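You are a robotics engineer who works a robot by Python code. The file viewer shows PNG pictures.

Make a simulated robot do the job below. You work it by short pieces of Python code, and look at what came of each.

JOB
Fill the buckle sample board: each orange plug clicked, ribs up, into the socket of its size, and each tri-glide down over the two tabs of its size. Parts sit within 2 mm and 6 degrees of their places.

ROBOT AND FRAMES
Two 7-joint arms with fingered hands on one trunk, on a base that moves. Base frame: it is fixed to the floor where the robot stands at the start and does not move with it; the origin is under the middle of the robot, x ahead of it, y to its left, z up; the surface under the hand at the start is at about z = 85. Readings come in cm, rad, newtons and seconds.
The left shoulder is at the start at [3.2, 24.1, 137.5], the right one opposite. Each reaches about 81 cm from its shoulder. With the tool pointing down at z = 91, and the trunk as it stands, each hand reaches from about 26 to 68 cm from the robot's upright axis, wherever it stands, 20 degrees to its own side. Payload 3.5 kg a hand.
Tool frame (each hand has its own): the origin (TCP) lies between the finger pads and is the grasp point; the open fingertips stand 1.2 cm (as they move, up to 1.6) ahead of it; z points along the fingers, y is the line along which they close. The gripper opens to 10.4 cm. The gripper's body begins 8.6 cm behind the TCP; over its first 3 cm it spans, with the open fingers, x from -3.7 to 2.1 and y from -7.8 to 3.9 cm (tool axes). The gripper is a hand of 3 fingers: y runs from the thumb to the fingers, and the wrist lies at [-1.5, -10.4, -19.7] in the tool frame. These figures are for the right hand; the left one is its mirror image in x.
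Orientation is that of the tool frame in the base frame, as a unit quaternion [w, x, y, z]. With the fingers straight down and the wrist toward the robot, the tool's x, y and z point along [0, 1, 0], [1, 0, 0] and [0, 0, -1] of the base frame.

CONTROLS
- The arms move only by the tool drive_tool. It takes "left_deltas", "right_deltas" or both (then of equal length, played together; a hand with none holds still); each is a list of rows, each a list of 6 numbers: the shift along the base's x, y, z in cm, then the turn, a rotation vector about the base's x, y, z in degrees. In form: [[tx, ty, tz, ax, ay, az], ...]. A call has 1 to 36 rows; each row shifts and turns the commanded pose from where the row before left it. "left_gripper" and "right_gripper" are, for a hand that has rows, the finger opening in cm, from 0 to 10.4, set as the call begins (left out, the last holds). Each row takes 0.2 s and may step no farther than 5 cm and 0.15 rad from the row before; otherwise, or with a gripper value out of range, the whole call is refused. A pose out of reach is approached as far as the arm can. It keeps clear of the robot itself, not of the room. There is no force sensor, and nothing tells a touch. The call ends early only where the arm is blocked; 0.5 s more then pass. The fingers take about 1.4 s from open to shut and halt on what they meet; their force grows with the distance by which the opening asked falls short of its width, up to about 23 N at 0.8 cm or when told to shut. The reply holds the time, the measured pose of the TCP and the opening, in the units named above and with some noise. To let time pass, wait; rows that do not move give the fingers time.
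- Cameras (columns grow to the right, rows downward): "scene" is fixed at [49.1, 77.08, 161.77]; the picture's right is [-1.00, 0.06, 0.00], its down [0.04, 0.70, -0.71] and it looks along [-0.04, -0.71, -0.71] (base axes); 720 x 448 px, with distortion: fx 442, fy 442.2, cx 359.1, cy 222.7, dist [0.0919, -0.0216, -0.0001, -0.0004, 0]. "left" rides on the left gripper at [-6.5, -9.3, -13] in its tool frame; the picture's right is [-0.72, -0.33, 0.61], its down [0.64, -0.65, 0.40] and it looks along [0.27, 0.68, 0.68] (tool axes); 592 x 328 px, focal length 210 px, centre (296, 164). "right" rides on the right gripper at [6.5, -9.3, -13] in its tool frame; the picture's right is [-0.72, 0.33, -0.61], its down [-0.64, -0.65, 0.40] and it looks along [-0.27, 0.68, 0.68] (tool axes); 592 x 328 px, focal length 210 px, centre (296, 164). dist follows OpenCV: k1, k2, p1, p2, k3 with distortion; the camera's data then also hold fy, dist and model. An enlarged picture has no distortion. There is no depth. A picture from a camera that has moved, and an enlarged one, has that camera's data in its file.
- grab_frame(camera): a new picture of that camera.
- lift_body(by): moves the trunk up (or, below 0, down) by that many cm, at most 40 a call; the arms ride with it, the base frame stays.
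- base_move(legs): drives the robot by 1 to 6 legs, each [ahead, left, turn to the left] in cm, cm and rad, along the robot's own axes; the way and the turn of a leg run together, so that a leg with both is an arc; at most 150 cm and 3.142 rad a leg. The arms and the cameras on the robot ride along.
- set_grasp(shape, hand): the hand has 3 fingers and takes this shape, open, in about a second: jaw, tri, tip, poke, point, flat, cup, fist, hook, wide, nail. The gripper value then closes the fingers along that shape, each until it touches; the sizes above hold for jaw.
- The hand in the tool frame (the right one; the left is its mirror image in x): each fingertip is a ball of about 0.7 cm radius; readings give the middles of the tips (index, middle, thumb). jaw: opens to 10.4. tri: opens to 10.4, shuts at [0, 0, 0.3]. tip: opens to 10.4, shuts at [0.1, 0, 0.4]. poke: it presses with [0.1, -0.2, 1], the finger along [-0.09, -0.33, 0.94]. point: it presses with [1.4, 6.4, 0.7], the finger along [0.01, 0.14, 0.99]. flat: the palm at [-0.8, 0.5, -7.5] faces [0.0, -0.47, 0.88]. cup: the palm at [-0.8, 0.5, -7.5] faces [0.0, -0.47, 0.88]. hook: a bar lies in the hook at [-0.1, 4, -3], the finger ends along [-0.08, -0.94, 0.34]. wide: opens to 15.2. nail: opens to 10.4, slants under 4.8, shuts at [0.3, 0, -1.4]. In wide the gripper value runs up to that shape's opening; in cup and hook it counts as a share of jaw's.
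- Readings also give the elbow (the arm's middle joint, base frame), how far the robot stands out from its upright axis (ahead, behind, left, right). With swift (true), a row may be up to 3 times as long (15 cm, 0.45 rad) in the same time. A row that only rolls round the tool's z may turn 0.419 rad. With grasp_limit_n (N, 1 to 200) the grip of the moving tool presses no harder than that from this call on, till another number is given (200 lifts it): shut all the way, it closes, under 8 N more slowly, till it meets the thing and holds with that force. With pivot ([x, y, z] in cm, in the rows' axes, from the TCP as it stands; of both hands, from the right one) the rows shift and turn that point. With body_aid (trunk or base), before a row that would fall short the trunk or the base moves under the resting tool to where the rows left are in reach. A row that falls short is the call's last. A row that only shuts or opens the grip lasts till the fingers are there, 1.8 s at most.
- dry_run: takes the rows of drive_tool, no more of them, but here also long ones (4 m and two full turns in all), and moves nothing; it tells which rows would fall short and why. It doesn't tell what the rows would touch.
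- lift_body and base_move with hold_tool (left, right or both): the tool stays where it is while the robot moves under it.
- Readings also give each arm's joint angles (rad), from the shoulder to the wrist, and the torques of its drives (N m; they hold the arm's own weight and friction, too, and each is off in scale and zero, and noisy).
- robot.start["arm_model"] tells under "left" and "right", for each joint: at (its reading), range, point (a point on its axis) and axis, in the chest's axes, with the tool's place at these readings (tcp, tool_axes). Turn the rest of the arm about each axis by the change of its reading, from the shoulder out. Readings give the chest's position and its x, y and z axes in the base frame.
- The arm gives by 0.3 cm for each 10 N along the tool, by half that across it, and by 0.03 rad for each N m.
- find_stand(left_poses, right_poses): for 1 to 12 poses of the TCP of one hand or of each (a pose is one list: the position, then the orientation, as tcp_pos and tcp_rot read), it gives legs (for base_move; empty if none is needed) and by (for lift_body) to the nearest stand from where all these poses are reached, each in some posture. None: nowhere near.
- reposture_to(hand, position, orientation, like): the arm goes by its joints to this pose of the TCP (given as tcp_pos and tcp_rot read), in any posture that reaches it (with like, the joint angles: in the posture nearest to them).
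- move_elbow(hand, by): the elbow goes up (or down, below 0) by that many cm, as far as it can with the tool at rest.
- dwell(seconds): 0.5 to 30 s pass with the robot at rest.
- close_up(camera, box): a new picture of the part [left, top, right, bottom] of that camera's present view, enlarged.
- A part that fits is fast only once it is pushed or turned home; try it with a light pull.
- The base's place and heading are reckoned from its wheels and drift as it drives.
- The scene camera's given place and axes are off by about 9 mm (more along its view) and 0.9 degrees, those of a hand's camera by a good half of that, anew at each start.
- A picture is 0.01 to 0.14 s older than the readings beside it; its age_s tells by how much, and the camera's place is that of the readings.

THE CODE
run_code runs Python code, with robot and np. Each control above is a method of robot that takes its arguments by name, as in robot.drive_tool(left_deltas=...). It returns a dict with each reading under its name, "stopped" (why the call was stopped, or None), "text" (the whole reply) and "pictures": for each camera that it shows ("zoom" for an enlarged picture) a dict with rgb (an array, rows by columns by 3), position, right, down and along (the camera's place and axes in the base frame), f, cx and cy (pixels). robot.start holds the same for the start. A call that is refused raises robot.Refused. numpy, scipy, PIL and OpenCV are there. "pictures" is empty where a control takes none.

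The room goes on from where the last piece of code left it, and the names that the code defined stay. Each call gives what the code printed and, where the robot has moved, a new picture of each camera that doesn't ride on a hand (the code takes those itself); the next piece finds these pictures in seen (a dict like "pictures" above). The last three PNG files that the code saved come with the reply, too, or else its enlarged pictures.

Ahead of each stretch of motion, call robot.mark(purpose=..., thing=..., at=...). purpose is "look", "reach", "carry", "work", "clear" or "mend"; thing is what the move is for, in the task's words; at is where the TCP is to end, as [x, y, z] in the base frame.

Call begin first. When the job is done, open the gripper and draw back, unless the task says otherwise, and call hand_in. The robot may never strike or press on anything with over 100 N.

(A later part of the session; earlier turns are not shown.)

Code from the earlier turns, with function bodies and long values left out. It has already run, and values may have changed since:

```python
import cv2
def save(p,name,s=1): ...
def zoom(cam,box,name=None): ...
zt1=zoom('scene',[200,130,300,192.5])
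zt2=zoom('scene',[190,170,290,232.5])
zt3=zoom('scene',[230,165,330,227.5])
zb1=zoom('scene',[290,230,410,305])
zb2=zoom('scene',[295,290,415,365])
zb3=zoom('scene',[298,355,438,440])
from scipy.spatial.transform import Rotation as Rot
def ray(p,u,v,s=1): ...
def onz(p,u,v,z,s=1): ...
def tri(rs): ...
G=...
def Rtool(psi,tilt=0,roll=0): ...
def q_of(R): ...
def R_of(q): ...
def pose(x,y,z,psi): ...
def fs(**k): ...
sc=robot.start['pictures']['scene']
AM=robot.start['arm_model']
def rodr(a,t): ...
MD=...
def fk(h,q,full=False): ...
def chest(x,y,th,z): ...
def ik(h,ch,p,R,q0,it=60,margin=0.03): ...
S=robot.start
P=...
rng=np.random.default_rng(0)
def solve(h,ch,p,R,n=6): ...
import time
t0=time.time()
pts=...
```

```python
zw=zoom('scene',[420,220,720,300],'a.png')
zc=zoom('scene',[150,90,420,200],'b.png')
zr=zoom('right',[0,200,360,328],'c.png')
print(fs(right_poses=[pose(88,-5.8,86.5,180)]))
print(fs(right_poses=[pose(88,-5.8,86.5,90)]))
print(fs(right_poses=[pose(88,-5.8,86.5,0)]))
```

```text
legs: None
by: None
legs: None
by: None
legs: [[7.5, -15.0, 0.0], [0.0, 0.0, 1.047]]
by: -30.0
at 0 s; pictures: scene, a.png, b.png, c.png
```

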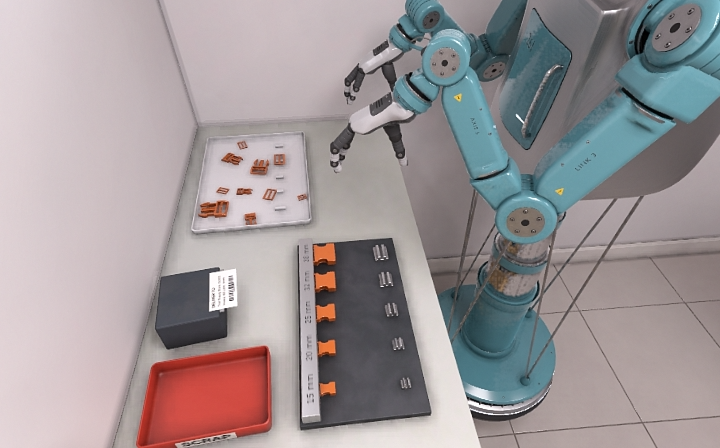

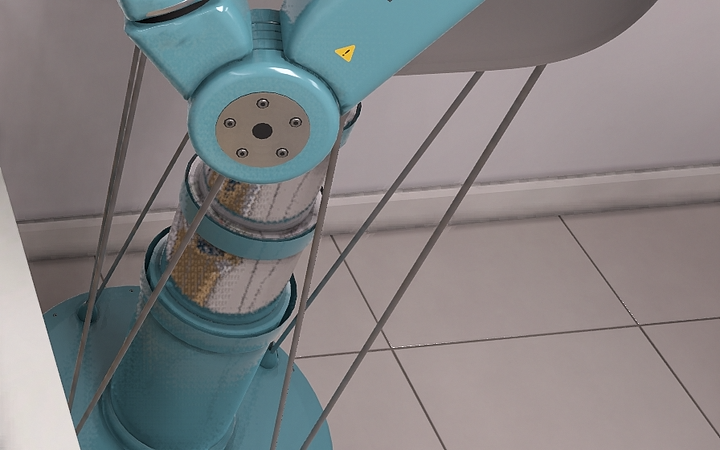

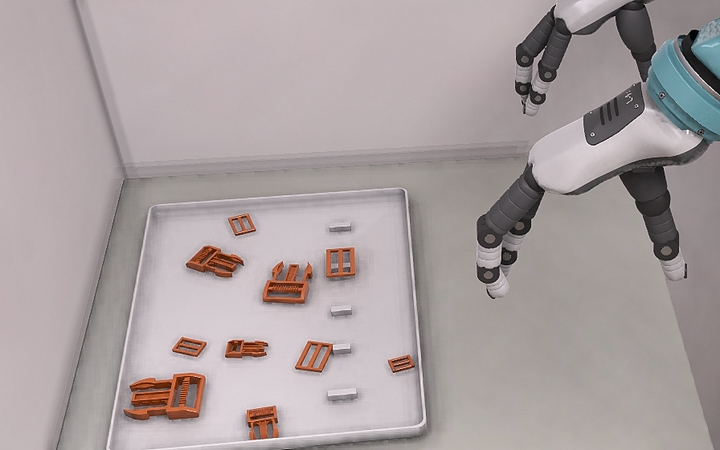

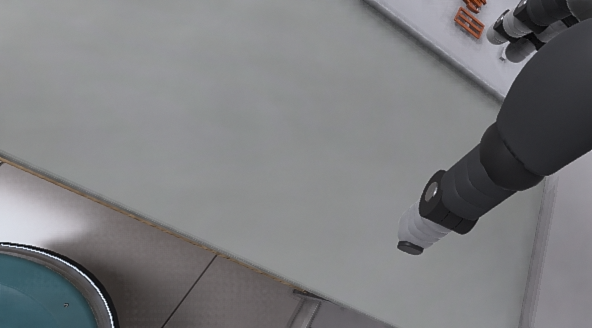

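```python
print(onz(zw,560,215,0),onz(zw,30,262,0),onz(zc,125,180,85),onz(zc,520,157,85),onz(zc,57,448,85),onz(zc,637,215,85),onz(zc,715,435,85))
print(onz(zr,0,155,85),onz(zr,390,325,85),onz(zr,522,325,85),onz(zr,545,180,85))
def margin(h,q):
    rg=MD[h]['rg'];return np.min(np.minimum(q-rg[:,0],rg[:,1]-q))
def family(h,ch,p,R,n=14):
    out=[]
    for k in range(n):
        q0=MD[h]['at'] if k==0 else rng.uniform(MD[h]['rg'][:,0]*0.7,MD[h]['rg'][:,1]*0.7)
        q,ok=ik(h,ch,p,R,q0)
        if ok:
            _,_,P,_=fk(h,q,True);e=ch[1]@P[3]+ch[0];out.append((margin(h,q),q,e))
    return sorted(out,key=lambda a:-a[0])
tasks={'pA':(80,-27,-120),'pB':(71,-20.7,-6),'pC':(75,-12,-93),'pD':(78.5,-5.8,93),'pE':(71,-2.6,190),'gA':(77,-33.6,21),'gB':(65.6,-25,93),'gC':(79.5,-13.3,70),'gD':(67.3,-11.2,77),'gE':(59,-9.6,109),'s38':(47,12,93),'s15':(50.5,42.5,93),'t38':(40.5,11.5,93),'t38n':(40.5,11.5,3),'t25n':(39.7,27,3),'t15':(39,42,93),'t15n':(39,42,3),'t15m':(39,42,183)}
st=(8,-6,1.047,118)
for n,(x,y,ps) in tasks.items():
    f=family('right',chest(*st),[x,y,86],Rtool(ps))
    print(n,len(f),*(f[0] if f else []))
```

```text
[-94.57 -54.67   0.  ] [  8.1  -49.21   0.  ] [ 91.86 -44.05  85.  ] [ 46.18 -46.32  85.  ] [89.43 -0.56 85.  ] [ 33.63 -33.68  85.  ] [30.22  1.19 85.  ]
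[30.97 -3.   85.  ] [ 32.71 -30.64  85.  ] [ 37.86 -44.61  85.  ] [ 53.9  -43.14  85.  ]
pA 6 0.4604244356239866 [ 1.19  0.62  1.63  0.88 -1.84 -1.55  1.65] [ 58.04  -6.94 108.65]
pB 11 0.37300097182105363 [ 1.08  2.1  -1.77  2.14  0.56 -0.83  1.81] [ 48.55 -38.8  123.85]
pC 5 0.1920759671142307 [ 1.27  1.4  -1.59  1.45 -1.84  1.82 -0.41] [ 59.49 -23.4  115.3 ]
pD 14 0.8150624108788502 [-0.18  1.26  0.27  1.17  1.87 -1.19 -1.19] [ 55.89 -28.98 108.94]
pE 8 0.24394735731124695 [ 1.42  1.16 -1.78  0.93  2.11 -1.76 -2.55] [ 60.53 -16.13 114.66]
gA 12 0.562080574581282 [-0.59  0.61  1.38  1.53  1.01 -1.29 -0.38] [ 40.79 -36.32  98.78]
gB 11 0.4966616395512138 [ 0.37  2.07 -1.66  1.63  0.38  0.84  0.69] [ 52.46 -32.81 129.09]
gC 13 0.7809738261763819 [ 1.17  1.78 -1.72  1.33 -0.62  0.65  1.95] [ 54.73 -33.31 119.07]
gD 12 0.5553440927509214 [ 0.55  2.01 -1.41  1.9  -0.08  0.29  1.48] [ 52.77 -33.55 127.1 ]
gE 11 0.49338635280334 [ 0.58  2.   -1.39  2.02 -0.39  0.51  1.36] [ 52.76 -33.71 126.79]
s38 10 0.1720927092500335 [ 1.25  1.37 -1.7   2.34  0.77 -0.73  0.68] [ 59.59 -22.73 114.57]
s15 11 0.730362896326284 [ 1.13  0.33 -1.03  0.99  1.03 -0.97 -0.06] [ 50.26   4.25 105.96]
t38 0
t38n 12 0.1556910079030791 [ 1.92  0.27 -2.41  2.36 -1.95  1.48 -0.04] [ 50.11   6.61 125.14]
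t25n 12 0.23419229168349598 [ 1.54  0.25 -1.9   1.73 -2.07  1.77 -0.62] [ 49.61   8.   115.01]
t15 13 0.7221203904052573 [ 1.22  0.32 -1.37  1.3   0.93 -0.95  0.47] [ 50.16   5.23 107.51]
t15n 13 0.1841001589410379 [ 1.29 -0.22 -1.41  0.69  0.59 -1.68  1.89] [ 36.19  13.24 109.45]
t15m 0
at 0 s; pictures: none, as the robot has not moved
```

```python
def best(h,ch,p,R,q0=None):
    # follow the self-motion, keep the wrist branch of the start
    rg=MD[h]['rg'];res=[]
    seeds=[MD[h]['at'],[0.8,0.8,-0.5,1.2,0.5,-1.3,0],[0.8,0.8,-0.5,1.2,0.5,-1.3,2],[0.8,0.8,-0.5,1.2,0.5,-1.3,-2],[1.2,1.2,-1.3,1.5,1.2,-1,0],[1.2,1.2,-1.3,1.5,1.5,-1,-2],[1,0.4,0,1.5,-0.5,-1.3,1.5],[1,1,-1,2,0.5,-1,1.5]]
    for s in seeds:
        q,ok=ik(h,ch,p,R,s,it=30)
        if not ok: continue
        for _ in range(4):
            q2,ok=ik(h,ch,p,R,q+0.5*np.where(np.minimum(q-rg[:,0],rg[:,1]-q)<0.6,np.sign(rg.mean(1)-q),0)*0.4,it=15)
            if ok and margin(h,q2)>margin(h,q): q=q2
            else: break
        _,_,P,_=fk(h,q,True);e=ch[1]@P[3]+ch[0]
        if q[5]<0 and e[2]>93 and e[1]>-37: res.append((margin(h,q),q,e))
    return max(res,key=lambda a:a[0]) if res else (0,None,None)
T2={k:(v+(0,)) for k,v in tasks.items() if k!='t15m'};T2['pA']=(80,-27,-120,20)
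print(Rtool(-120,0,20),Rtool(-120,0,-20))
print(' '*26,' '.join('%4s'%k for k in T2))
for st in [(8,-6,1.047,118),(8,-9,1.047,118),(8,-9,1.047,123),(8,-7,1.2,120),(8,-4,0.8,116),(8,-10,1.3,120),(8,-12,1.3,120)]:
    print('%-26s'%str(st),' '.join('%4.2f'%best('right',chest(*st),[x,y,86],Rtool(ps,0,-l))[0] for x,y,ps,l in T2.values()))
```

```text
[[ 0.81 -0.5   0.3 ]
 [-0.47 -0.87 -0.17]
 [ 0.34  0.   -0.94]] [[ 0.81 -0.5  -0.3 ]
 [-0.47 -0.87  0.17]
 [-0.34  0.   -0.94]]
                             pA   pB   pC   pD   pE   gA   gB   gC   gD   gE  s38  s15  t38 t38n t25n  t15 t15n
(8, -6, 1.047, 118)        0.00 0.37 0.17 0.87 0.18 0.63 0.23 0.73 0.60 0.49 0.17 0.79 0.00 0.09 0.10 0.73 0.18
(8, -9, 1.047, 118)        0.00 0.36 0.16 0.88 0.17 0.62 0.00 0.77 0.60 0.00 0.25 0.63 0.09 0.12 0.20 0.62 0.00
(8, -9, 1.047, 123)        0.00 0.45 0.18 0.90 0.23 0.72 0.00 0.82 0.61 0.00 0.34 0.45 0.20 0.16 0.14 0.58 0.00
(8, -7, 1.2, 120)          0.00 0.39 0.29 0.68 0.30 0.62 0.30 0.64 0.53 0.40 0.12 1.02 0.00 0.03 0.07 0.92 0.24
(8, -4, 0.8, 116)          0.00 0.43 0.10 0.81 0.12 0.60 0.00 0.96 0.62 0.00 0.30 0.36 0.12 0.16 0.21 0.41 0.00
(8, -10, 1.3, 120)         0.00 0.36 0.27 0.63 0.34 0.60 0.23 0.61 0.52 0.33 0.13 1.09 0.00 0.04 0.09 0.99 0.27
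(8, -12, 1.3, 120)         0.00 0.35 0.27 0.65 0.32 0.60 0.25 0.63 0.54 0.37 0.17 0.97 0.00 0.08 0.10 0.93 0.35
at 0 s; pictures: none, as the robot has not moved
```

```python
print(' '*26,' '.join('%4s'%k for k in T2))
for st in [(8,-9,1.047,121),(8,-10,1.15,121),(8,-11,1.2,122),(8,-12,1.2,124),(8,-14,1.3,124)]:
    print('%-26s'%str(st),' '.join('%4.2f'%best('right',chest(*st),[x,y,86],Rtool(ps,0,l))[0] for x,y,ps,l in T2.values()))
st=(8,-11,1.2,122)
for k,(x,y,ps,l) in T2.items(): print(k,best('right',chest(*st),[x,y,86],Rtool(ps,0,l)))
for l in [0,10,20]:
    print(l,[(round(f[0],2),f[1],f[2]) for f in family('right',chest(*st),[80,-27,86],Rtool(-120,0,l),30)][:4])
```

```text
pA   pB   pC   pD   pE   gA   gB   gC   gD   gE  s38  s15  t38 t38n t25n  t15 t15n
(8, -9, 1.047, 121)        0.23 0.41 0.15 0.89 0.21 0.69 0.00 0.81 0.65 0.00 0.30 0.57 0.15 0.12 0.15 0.60 0.00
(8, -10, 1.15, 121)        0.25 0.38 0.23 0.83 0.26 0.65 0.00 0.65 0.59 0.50 0.25 0.77 0.10 0.11 0.16 0.74 0.00
(8, -11, 1.2, 122)         0.26 0.39 0.25 0.78 0.29 0.67 0.00 0.64 0.61 0.46 0.26 0.77 0.12 0.11 0.16 0.78 0.00
(8, -12, 1.2, 124)         0.26 0.43 0.25 0.83 0.31 0.66 0.00 0.70 0.64 0.53 0.33 0.57 0.19 0.14 0.16 0.72 0.00
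(8, -14, 1.3, 124)         0.27 0.42 0.24 0.68 0.36 0.64 0.00 0.69 0.60 0.50 0.31 0.65 0.17 0.17 0.14 0.82 0.00
pA (np.float64(0.2565237659316735), array([ 0.49,  0.46,  1.23,  1.28, -1.03, -1.75,  1.91]), array([ 50.73, -11.03,  99.17]))
pB (np.float64(0.3925162220286236), array([ 0.46,  2.02, -1.61,  2.12,  0.23, -0.74,  2.51]), array([ 56.4 , -31.22, 131.51]))
pC (np.float64(0.24589057794500557), array([ 0.76,  0.19,  1.18,  1.41, -1.28, -1.76,  1.39]), array([ 46.49,  -0.94, 100.82]))
pD (np.float64(0.7755376249553991), array([-0.33,  1.05,  0.58,  1.17,  1.65, -1.23, -1.17]), array([ 55.79, -28.91, 108.41]))
pE (np.float64(0.2934979749865856), array([ 1.09,  1.23, -1.45,  0.88,  2.05, -1.71, -2.54]), array([ 61.27, -16.26, 115.98]))
gA (np.float64(0.6660219226112345), array([-0.49,  0.43,  1.52,  1.56,  0.86, -1.32, -0.47]), array([ 40.99, -34.2 ,  99.04]))
gB (0, None, None)
gC (np.float64(0.6391299630108251), array([-0.51,  0.84,  0.95,  1.34,  1.4 , -1.21, -0.87]), array([ 50.97, -32.99, 105.29]))
gD (np.float64(0.6116336008528483), array([-0.54,  0.49,  1.03,  1.89,  1.22, -1.39, -0.76]), array([ 42.19, -34.35,  99.69]))
gE (np.float64(0.4631226498261487), array([-0.61,  0.5 ,  0.94,  2.  ,  1.42, -1.54, -1.1 ]), array([ 41.94, -35.68, 100.69]))
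s38 (np.float64(0.25701637051751103), array([ 0.75,  1.38, -1.3 ,  2.26,  0.6 , -0.72,  0.79]), array([ 60.9 , -21.53, 116.02]))
s15 (np.float64(0.7726561378919098), array([ 1.19,  0.4 , -1.26,  0.81,  1.24, -0.77, -0.07]), array([ 49.96,   4.81, 111.18]))
t38 (np.float64(0.11568279203621046), array([ 0.71,  1.25, -1.32,  2.4 ,  0.4 , -0.94,  0.98]), array([ 60.4 , -19.17, 112.94]))
t38n (np.float64(0.10682079168443126), array([ 1.38,  0.63, -1.97,  2.23,  0.9 , -1.9 ,  2.86]), array([ 55.15,   0.99, 115.03]))
t25n (np.float64(0.1619509403722239), array([ 1.29,  0.36, -1.69,  1.59,  0.85, -1.85,  2.42]), array([ 48.99,   6.23, 112.62]))
t15 (np.float64(0.7766690067148669), array([ 1.21,  0.38, -1.44,  1.14,  0.96, -0.81,  0.48]), array([ 49.21,   5.41, 111.14]))
t15n (0, None, None)
0 [(np.float64(0.58), array([ 1.17,  0.71,  1.88,  0.9 ,  1.16,  1.42, -1.41]), array([ 58.65,  -7.09, 112.37])), (np.float64(0.57), array([ 1.16,  0.71,  1.87,  0.9 ,  1.18,  1.43, -1.41]), array([ 58.58,  -7.12, 112.13])), (np.float64(0.43), array([ 0.59,  1.53, -1.26,  0.89, -1.47,  1.57, -0.52]), array([ 60.59, -24.98, 119.11])), (np.float64(0.41), array([ 0.19,  1.52, -0.8 ,  0.89, -1.52,  1.6 , -0.52]), array([ 60.46, -25.27, 118.72]))]
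10 [(np.float64(0.73), array([ 1.16,  0.56,  1.84,  1.12, -1.92, -1.27,  1.76]), array([ 56.43,  -3.34, 110.95])), (np.float64(0.6), array([ 1.3 ,  0.6 ,  1.96,  1.12, -2.13, -1.15,  1.82]), array([ 57.39,  -3.12, 113.81])), (np.float64(0.51), array([ 0.86,  1.6 , -1.55,  1.12, -1.58,  1.5 , -0.25]), array([ 60.29, -26.29, 120.64])), (np.float64(0.51), array([ 0.95,  1.6 , -1.63,  1.12, -1.59,  1.5 , -0.25]), array([ 60.28, -26.33, 120.59]))]
20 [(np.float64(0.76), array([ 1.12,  0.43,  1.81,  1.28, -1.85, -1.14,  1.83]), array([ 53.94,  -0.8 , 109.14])), (np.float64(0.75), array([ 1.01,  0.41,  1.7 ,  1.28, -1.7 , -1.25,  1.8 ]), array([ 53.05,  -1.76, 106.69])), (np.float64(0.66), array([ 1.22,  0.46,  1.9 ,  1.28, -2.  , -1.04,  1.87]), array([ 54.79,  -0.34, 111.45])), (np.float64(0.62), array([-0.2 ,  1.67, -0.64,  1.28, -1.61,  1.38,  0.01]), array([ 60.62, -25.32, 122.61]))]
at 0 s; pictures: none, as the robot has not moved
```

```python
th=1.15;d=rodr([0,0,1],-th/2)@np.array([7.5+0.19,-9-0.25,0])/(np.sin(th/2)/(th/2));print(d)
robot.mark(purpose='reach',thing='38 mm plug',at=[78.5,-5.8,86.5])
r=robot.base_move(legs=[[float(d[0]),float(d[1]),th]]);print(r['text']);ST=r
r=robot.grab_frame(camera='right');save(r['pictures']['right'],'a.png',2)
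```

```text
[  1.5  -12.63   0.  ]
t: 3.4
left_tcp_pos: [13.18, 35.41, 113.15]
left_tcp_rot: [0.0, 0.218, 0.976, 0.0]
left_opening: 10.34
left_shape: jaw
left_fingertips: [[-0.51, 5.79, 0.29], [1.09, 5.97, 0.44], [-0.01, -5.92, 0.19]]
left_joint angles: [0.445, 0.058, -0.37, 2.229, -0.035, -1.991, 0.358]
left_joint torques: [9.48, -1.44, 0.76, 3.23, -0.2, 0.57, -0.01]
left_elbow: [-7.42, 17.42, 111.09]
right_tcp_pos: [43.54, 17.42, 105.65]
right_tcp_rot: [0.0, 0.218, 0.976, -0.001]
right_opening: 10.37
right_shape: jaw
right_fingertips: [[0.61, 5.83, 0.34], [-1.15, 5.94, 0.37], [0.01, -5.91, 0.2]]
right_joint angles: [0.129, 0.346, -0.253, 2.32, 0.152, -1.695, 0.417]
right_joint torques: [6.8, 3.39, 1.45, 4.41, -0.15, 0.51, 0.09]
right_elbow: [41.48, -15.6, 109.31]
trunk travel left (down, up): [-46.9, 28.5]
robot x, y, heading: [7.5, -9.01, 1.133]
stands out: [50.4, 24.0, 31.0, 40.0]
chest position: [7.97, -8.13, 137.48]
chest axes: [[0.426, 0.9041, -0.0321], [-0.9046, 0.4263, 0.0002], [0.0139, 0.029, 0.9995]]
at 3 s; pictures: scene, a.png
```

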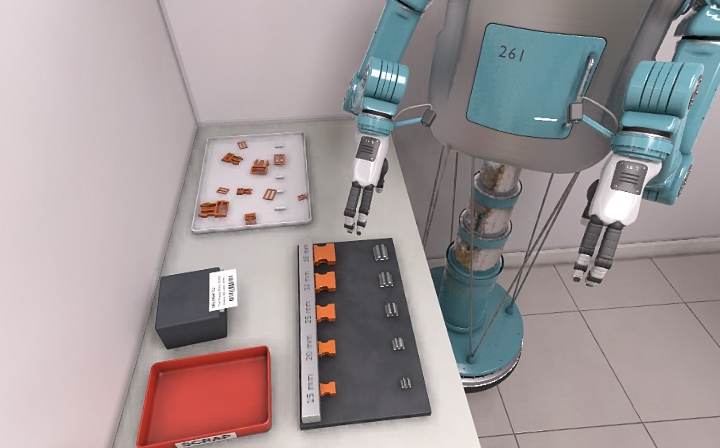

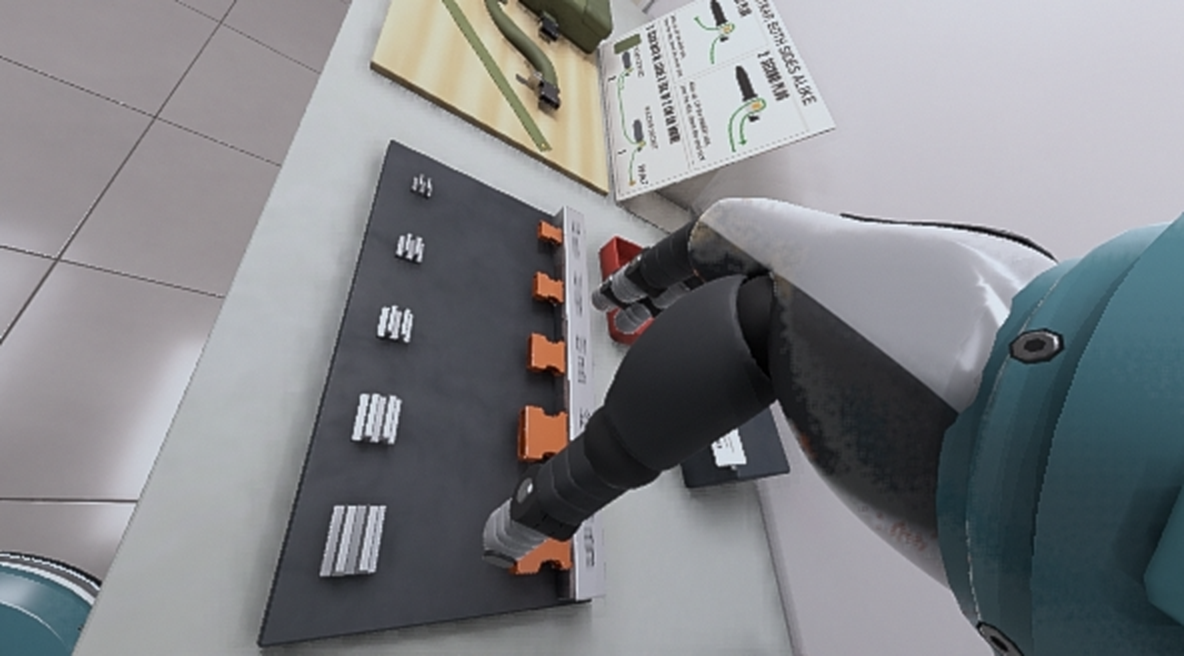

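```python
import pickle
V={}
def snap(name,cam,box,k=6):
    """mosaic of enlarged tiles; returns a pinhole picture with the averaged camera pose"""
    W,H=(720,448) if cam=='scene' else (592,328)
    tw,th_=W/k,H/k
    nx=max(1,int(np.ceil((box[2]-box[0])/(tw*0.95)-0.05)));ny=max(1,int(np.ceil((box[3]-box[1])/(th_*0.95)-0.05)))
    xs=np.linspace(box[0],box[2]-tw,nx) if nx>1 else [(box[0]+box[2]-tw)/2]
    ys=np.linspace(box[1],box[3]-th_,ny) if ny>1 else [(box[1]+box[3]-th_)/2]
    tiles=[];rd=[]
    for y in ys:
        for x in xs:
            x=min(max(x,0),W-tw);y=min(max(y,0),H-th_)
            r=robot.close_up(camera=cam,box=[float(x),float(y),float(x+tw),float(y+th_)]);tiles.append(r['pictures']['zoom'])
    poses=list(tiles)
    if cam!='scene':
        while len(poses)<8: poses.append(robot.grab_frame(camera=cam)['pictures'][cam])
    f=tiles[0]['f'];h,w=tiles[0]['rgb'].shape[:2]
    x0=min(-t['cx']*f/t['f'] for t in tiles);y0=min(-t['cy']*f/t['f'] for t in tiles)
    x1=max((w-t['cx'])*f/t['f'] for t in tiles);y1=max((h-t['cy'])*f/t['f'] for t in tiles)
    MW,MH=int(round(x1-x0)),int(round(y1-y0));acc=np.zeros((MH,MW,3),np.float32);ws=np.zeros((MH,MW),np.float32)
    wt=np.outer(np.minimum(np.arange(h)+1,h-np.arange(h)),np.minimum(np.arange(w)+1,w-np.arange(w))).astype(np.float32)
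    for t in tiles:
        s=f/t['f'];M=np.array([[s,0,-x0-s*t['cx']],[0,s,-y0-s*t['cy']]])
        a=cv2.warpAffine(t['rgb'].astype(np.float32),M,(MW,MH),flags=cv2.INTER_CUBIC,borderMode=cv2.BORDER_REPLICATE);b=cv2.warpAffine(wt,M,(MW,MH))
        acc+=a*b[...,None];ws+=b
    rgb=np.clip(acc/np.maximum(ws,1e-6)[...,None],0,255).astype(np.uint8)
    Rs=Rot.from_matrix([np.array([t['right'],t['down'],t['along']]).T for t in poses]);ps=np.array([t['position'] for t in poses])
    v=dict(rgb=rgb,f=f,cx=-x0,cy=-y0,R=Rs.mean().as_matrix(),p=ps.mean(0),cam=cam,sd=(ps.std(0),np.degrees((Rs*Rs.mean().inv()).as_rotvec().std(0))),name=name)
    V[name]=v;pickle.dump(v,open('v_%s.pkl'%name,'wb'));return v
t0=time.time();v=snap('r0','right',[120,60,320,328],4);print(time.time()-t0,v['rgb'].shape,v['sd'],v['p'],v['R'])
save(v,'a.png')
r=robot.close_up(camera='right',box=[150,150,250,205]);print(r['text'],r.keys())
r=robot.grab_frame(camera='right');print(r['text'],r.keys())
```

```text
4.374983787536621 (1072, 800, 3) (array([0., 0., 0.]), array([0., 0., 0.])) [ 33.73  11.77 118.5 ] [[ 0.79  0.3   0.53]
 [-0.01 -0.86  0.5 ]
 [ 0.61 -0.41 -0.68]]
5.92 times; it has an f, cx and cy of its own dict_keys(['stopped', 'text', '5.92 times; it has an f, cx and cy of its own', 'pictures'])
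taken dict_keys(['stopped', 'text', 'taken', 'pictures'])
at 3 s; pictures: a.png
```

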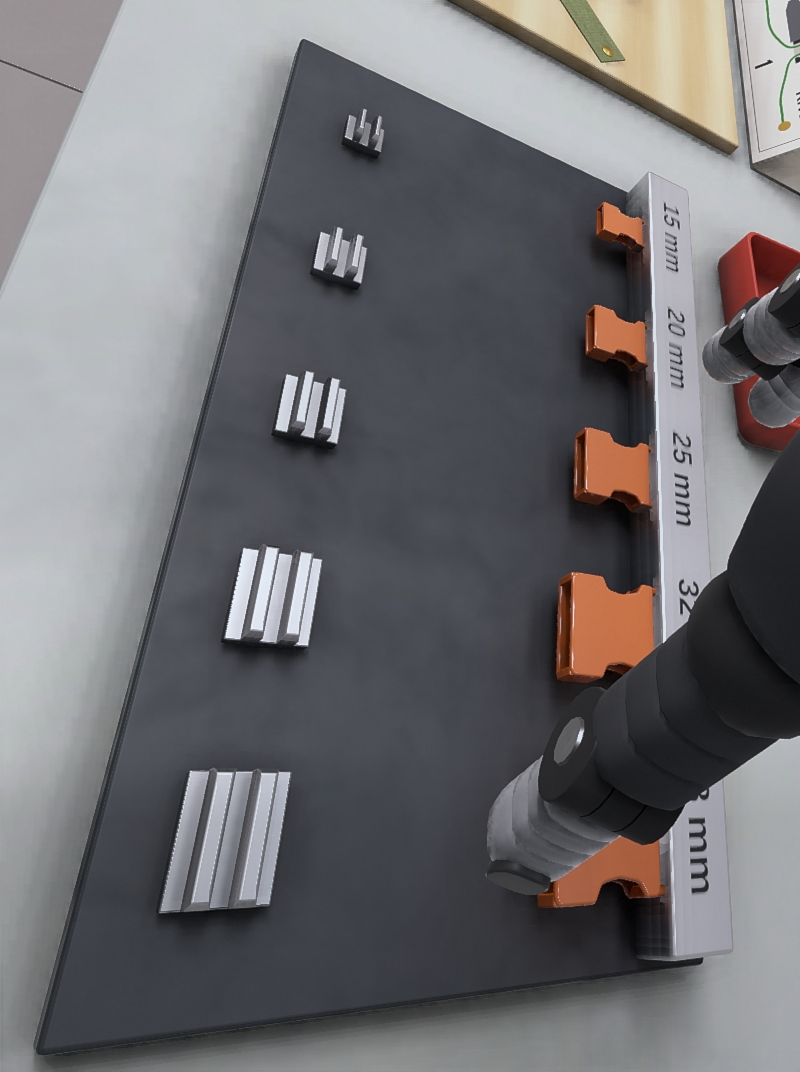

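```python
v=snap('r0','right',[110,0,430,328],6);print(v['rgb'].shape)
v=snap('sB0','scene',[285,228,440,440],6);print(v['rgb'].shape)
v=snap('sT0','scene',[185,122,320,242],6);print(v['rgb'].shape)
v=snap('sH0','scene',[310,100,430,245],6);save(v,'a.png')
CUR=dict(p=np.array(ST['right_tcp_pos']),R=R_of(ST['right_tcp_rot']))
def rows_to(p,R,p0=None,R0=None,step=4.0,rstep=0.14,n=None,via=None):
    p0=CUR['p'] if p0 is None else np.array(p0,float);R0=CUR['R'] if R0 is None else R0
    d=np.array(p,float)-p0;rv=Rot.from_matrix(R@R0.T).as_rotvec()
    n=n or max(1,int(np.ceil(max(np.linalg.norm(d)/step,np.linalg.norm(rv)/rstep))))
    return [[float(a) for a in np.r_[d/n,np.degrees(rv)/n]] for _ in range(n)]
r=robot.dry_run(right_deltas=rows_to([68,-5,112],Rtool(65)));print(r['text'])
r=robot.dry_run(right_deltas=rows_to([72,-5,112],Rtool(40)));print(r['text'])
```

```text
(1967, 1919, 3)
(1256, 929, 3)
(722, 810, 3)
every row is in reach
right fingertips at the last pose, as now bent (base frame): [[69.8, 0.5, 111.6], [71.4, -0.1, 111.5], [65.4, -10.4, 111.7]]
every row is in reach
right fingertips at the last pose, as now bent (base frame): [[76.0, -0.8, 111.5], [77.1, -2.1, 111.4], [67.4, -8.8, 111.6]]
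at 3 s; pictures: scene, a.png
```

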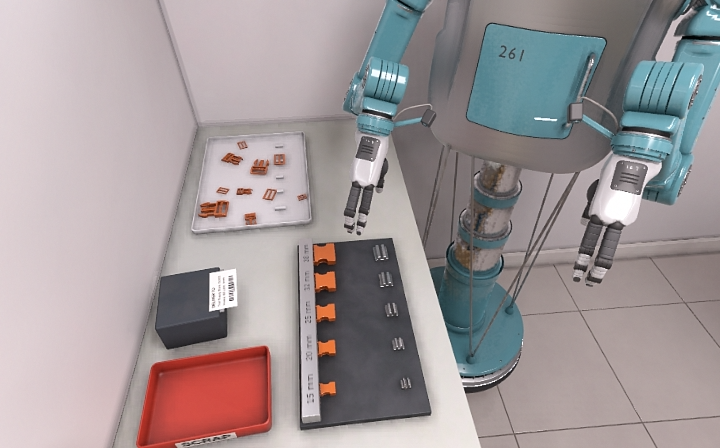

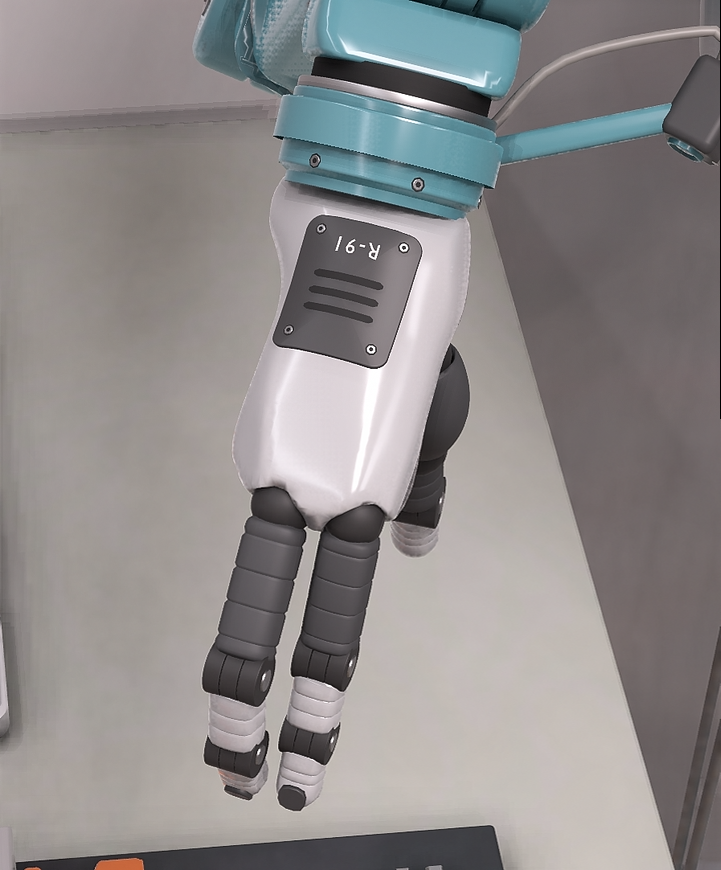

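```python
LOG=[]
def show(r):
    print('t',r['t'],'stopped',r['stopped'],'tcp',r['right_tcp_pos'],'cmd',CUR['p'],'rot err',np.degrees(Rot.from_matrix(R_of(r['right_tcp_rot'])@CUR['R'].T).as_rotvec()))
    print(' open',r['right_opening'],r['right_shape'],r['right_fingertips'],'q',r['right_joint angles'],'elbow',r['right_elbow'],'chest',r['chest position'])
    print(' tau',r['right_joint torques'])
def drive(rows,grip=None,quiet=False,**k):
    global ST
    if grip is not None: k['right_gripper']=float(grip)
    r=robot.drive_tool(right_deltas=[[float(a) for a in w] for w in rows],**k);ST=r
    for w in rows:
        CUR['p']=CUR['p']+np.array(w[:3]);CUR['R']=Rot.from_rotvec(np.radians(w[3:])).as_matrix()@CUR['R']
    LOG.append(({a:b for a,b in r.items() if a!='pictures'},CUR['p'].copy(),CUR['R'].copy()))
    if not quiet: show(r)
    if r['stopped']: print(r['text'])
    return r
robot.mark(purpose='reach',thing='38 mm plug',at=[78.5,-5.8,86.5])
r=drive(rows_to([71,-11,114],Rtool(65)),grip=7.0);print(r['text'])
```

```text
t 6.0 stopped None tcp [71.02, -10.99, 113.63] cmd [ 71. -11. 114.] rot err [ 0.14  0.09 -0.07]
 open 6.96 jaw [[0.6, 4.23, 0.39], [-1.11, 4.22, 0.44], [0.05, -4.37, 0.29]] q [-0.389, 0.733, 1.141, 1.929, 1.206, -1.632, -0.41] elbow [47.3, -32.91, 118.26] chest [7.94, -8.15, 137.53]
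 tau [1.33, 12.49, 3.27, 2.67, 0.2, 0.49, 0.08]
t: 6.0
left_tcp_pos: [13.15, 35.4, 113.15]
left_tcp_rot: [0.0, 0.218, 0.976, 0.0]
left_opening: 10.34
left_shape: jaw
left_fingertips: [[-0.51, 5.79, 0.29], [1.09, 5.97, 0.44], [-0.01, -5.92, 0.19]]
left_joint angles: [0.443, 0.058, -0.37, 2.229, -0.035, -1.99, 0.36]
left_joint torques: [9.4, -1.43, 1.02, 3.28, -0.17, 0.53, 0.03]
left_elbow: [-7.2, 17.34, 110.85]
right_tcp_pos: [71.02, -10.99, 113.63]
right_tcp_rot: [-0.001, 0.217, 0.976, 0.001]
right_opening: 6.96
right_shape: jaw
right_fingertips: [[0.6, 4.23, 0.39], [-1.11, 4.22, 0.44], [0.05, -4.37, 0.29]]
right_joint angles: [-0.389, 0.733, 1.141, 1.929, 1.206, -1.632, -0.41]
right_joint torques: [1.33, 12.49, 3.27, 2.67, 0.2, 0.49, 0.08]
right_elbow: [47.3, -32.91, 118.26]
right joints allow a turn about the tool's z of: [1.396, -1.92]
trunk travel left (down, up): [-46.9, 28.5]
robot x, y, heading: [7.5, -9.01, 1.133]
stands out: [50.3, 24.0, 31.0, 64.4]
chest position: [7.94, -8.15, 137.53]
chest axes: [[0.4258, 0.9043, -0.0318], [-0.9047, 0.426, 0.0], [0.0135, 0.0288, 0.9995]]
at 6 s; pictures: scene
```

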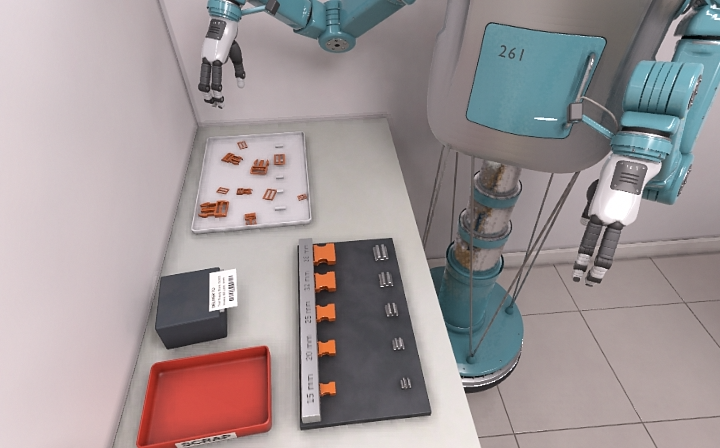

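```python
def snapr(name,box=[110,0,430,328],k=6):
    v=snap(name,'right',box,k);v['st']={a:b for a,b in ST.items() if a!='pictures'};v['cmd']=(CUR['p'].copy(),CUR['R'].copy());pickle.dump(v,open('v_%s.pkl'%name,'wb'));return v
V['r0']['st']=None
v=snapr('r1',[0,0,430,328]);save(v,'a.png',0.5)
r=robot.lift_body(by=-16.0);ST=r;CUR['p'][2]-=16;show(r)
r=robot.set_grasp(shape='tip',hand='right');ST=r;show(r)
v=snapr('r2',[0,0,430,328]);save(v,'b.png',0.5)
```

```text
t 8.4 stopped None tcp [70.95, -11.01, 97.93] cmd [ 71. -11.  98.] rot err [ 0.   -0.   -0.18]
 open 6.96 jaw [[0.6, 4.23, 0.39], [-1.11, 4.22, 0.44], [0.05, -4.37, 0.29]] q [-0.403, 0.695, 1.251, 1.976, 1.271, -1.642, -0.435] elbow [47.29, -31.68, 102.25] chest [9.4, -5.39, 121.61]
 tau [0.95, 11.18, 3.27, 2.49, 0.2, 0.48, 0.05]
t 9.3 stopped None tcp [70.91, -10.99, 98.02] cmd [ 71. -11.  98.] rot err [ 0.   -0.   -0.18]
 open 9.85 tip [[0.05, 5.8, 0.29], [-0.89, -0.25, -4.56], [0.02, -5.89, 0.17]] q [-0.403, 0.693, 1.25, 1.976, 1.269, -1.641, -0.435] elbow [46.96, -31.69, 102.12] chest [9.38, -5.39, 121.61]
 tau [0.41, 10.85, 3.45, 2.76, 0.28, 0.39, 0.09]
at 9 s; pictures: scene, a.png, b.png
```

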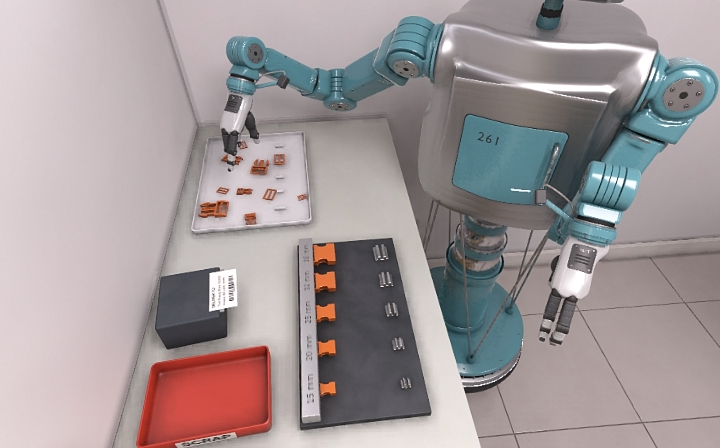

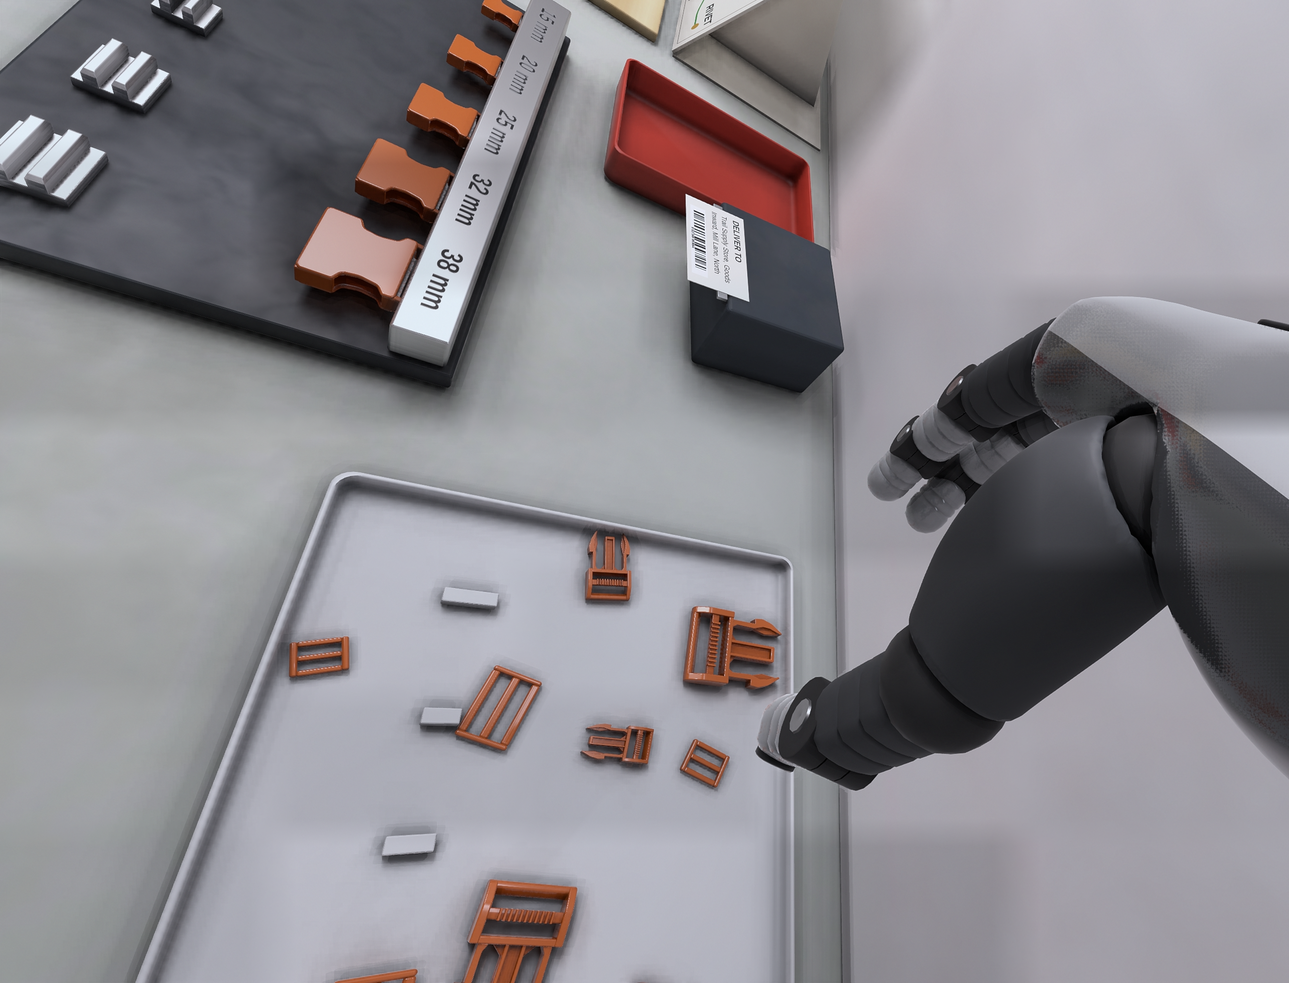

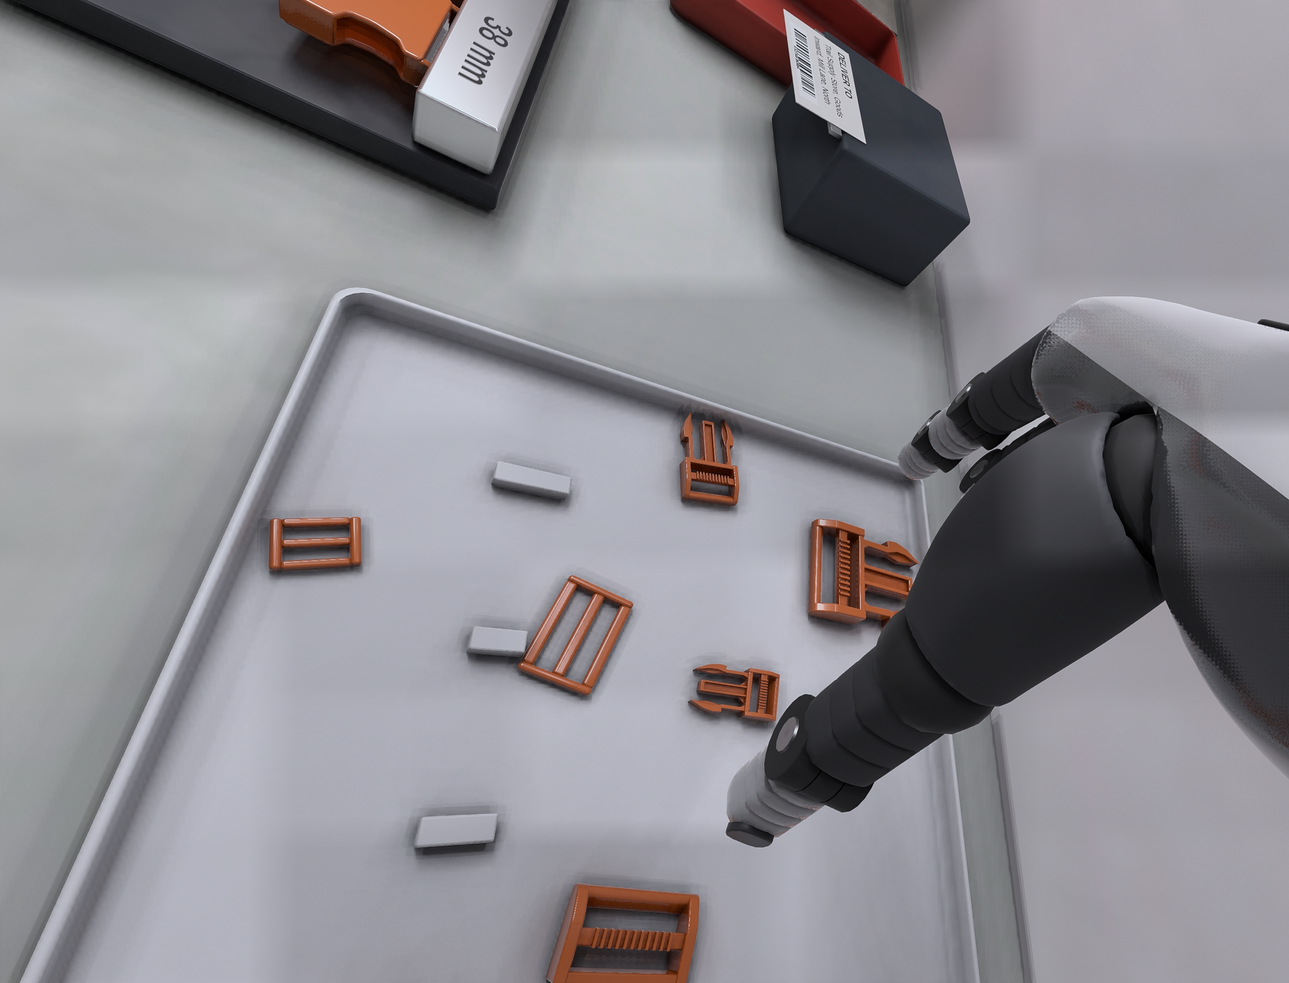

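```python
CAL={'right':np.zeros(6),'scene':np.zeros(6),'left':np.zeros(6)};PV={}
def cpose(v,cal=None,pv=None):
    c=(cal or CAL)[v['cam']];R=v['R']@Rot.from_rotvec(c[3:]).as_matrix();p=v['p']+v['R']@c[:3]
    e=(PV if pv is None else pv).get(v['name'])
    if e is not None: p=p+e[:3];R=Rot.from_rotvec(e[3:]).as_matrix()@R
    return p,R
def proj(v,X,cal=None,pv=None):
    p,R=cpose(v,cal,pv);Y=(np.asarray(X,float)-p)@R
    return np.stack([Y[...,0]/Y[...,2]*v['f']+v['cx'],Y[...,1]/Y[...,2]*v['f']+v['cy']],-1)
def vray(v,u):
    p,R=cpose(v);d=R@np.array([(u[0]-v['cx'])/v['f'],(u[1]-v['cy'])/v['f'],1]);return p,d/np.linalg.norm(d)
def vz(v,u,z):
    o,d=vray(v,u);return o+d*(z-o[2])/d[2]
def rect(v,c,half,res=0.02,yaw=0,half2=None):
    # picture right = direction yaw, picture up = yaw+90
    half2=half2 or half;nx=int(round(half/res));ny=int(round(half2/res))
    a=np.arange(-nx,nx+1)*res;b=-np.arange(-ny,ny+1)*res;A,B=np.meshgrid(a,b)
    ex=np.array([np.cos(np.radians(yaw)),np.sin(np.radians(yaw)),0]);ey=np.array([-ex[1],ex[0],0])
    U=proj(v,np.array(c)+A[...,None]*ex+B[...,None]*ey).astype(np.float32)
    return cv2.remap(v['rgb'],U[...,0],U[...,1],cv2.INTER_CUBIC)
def orange(im):
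    f=im.astype(np.float32)+1;s=(f[...,0]-f[...,2])/(f[...,0]+f[...,2]+20);g=(f[...,1]-f[...,2])/(f[...,0]+10)
    return np.clip((s-0.15)/0.2,0,1)
def sheet(ims,cols=None):
    cols=cols or len(ims);h=max(i.shape[0] for i in ims);w=max(i.shape[1] for i in ims);rows=-(-len(ims)//cols)
    S=np.zeros((rows*(h+4),cols*(w+4),3),np.uint8)
    for k,i in enumerate(ims): S[k//cols*(h+4):k//cols*(h+4)+i.shape[0],k%cols*(w+4):k%cols*(w+4)+i.shape[1]]=i
    return S
save(sheet([rect(V[n],[71,-17,85.6],16,0.06,0,21) for n in ['sT0','r1','r2']]),'a.png')
save(sheet([rect(V[n],[52,27,88.5],10,0.05,0,22) for n in ['sB0','r0','r1','r2']]),'b.png')
```

```text
at 9 s; pictures: a.png, b.png
```

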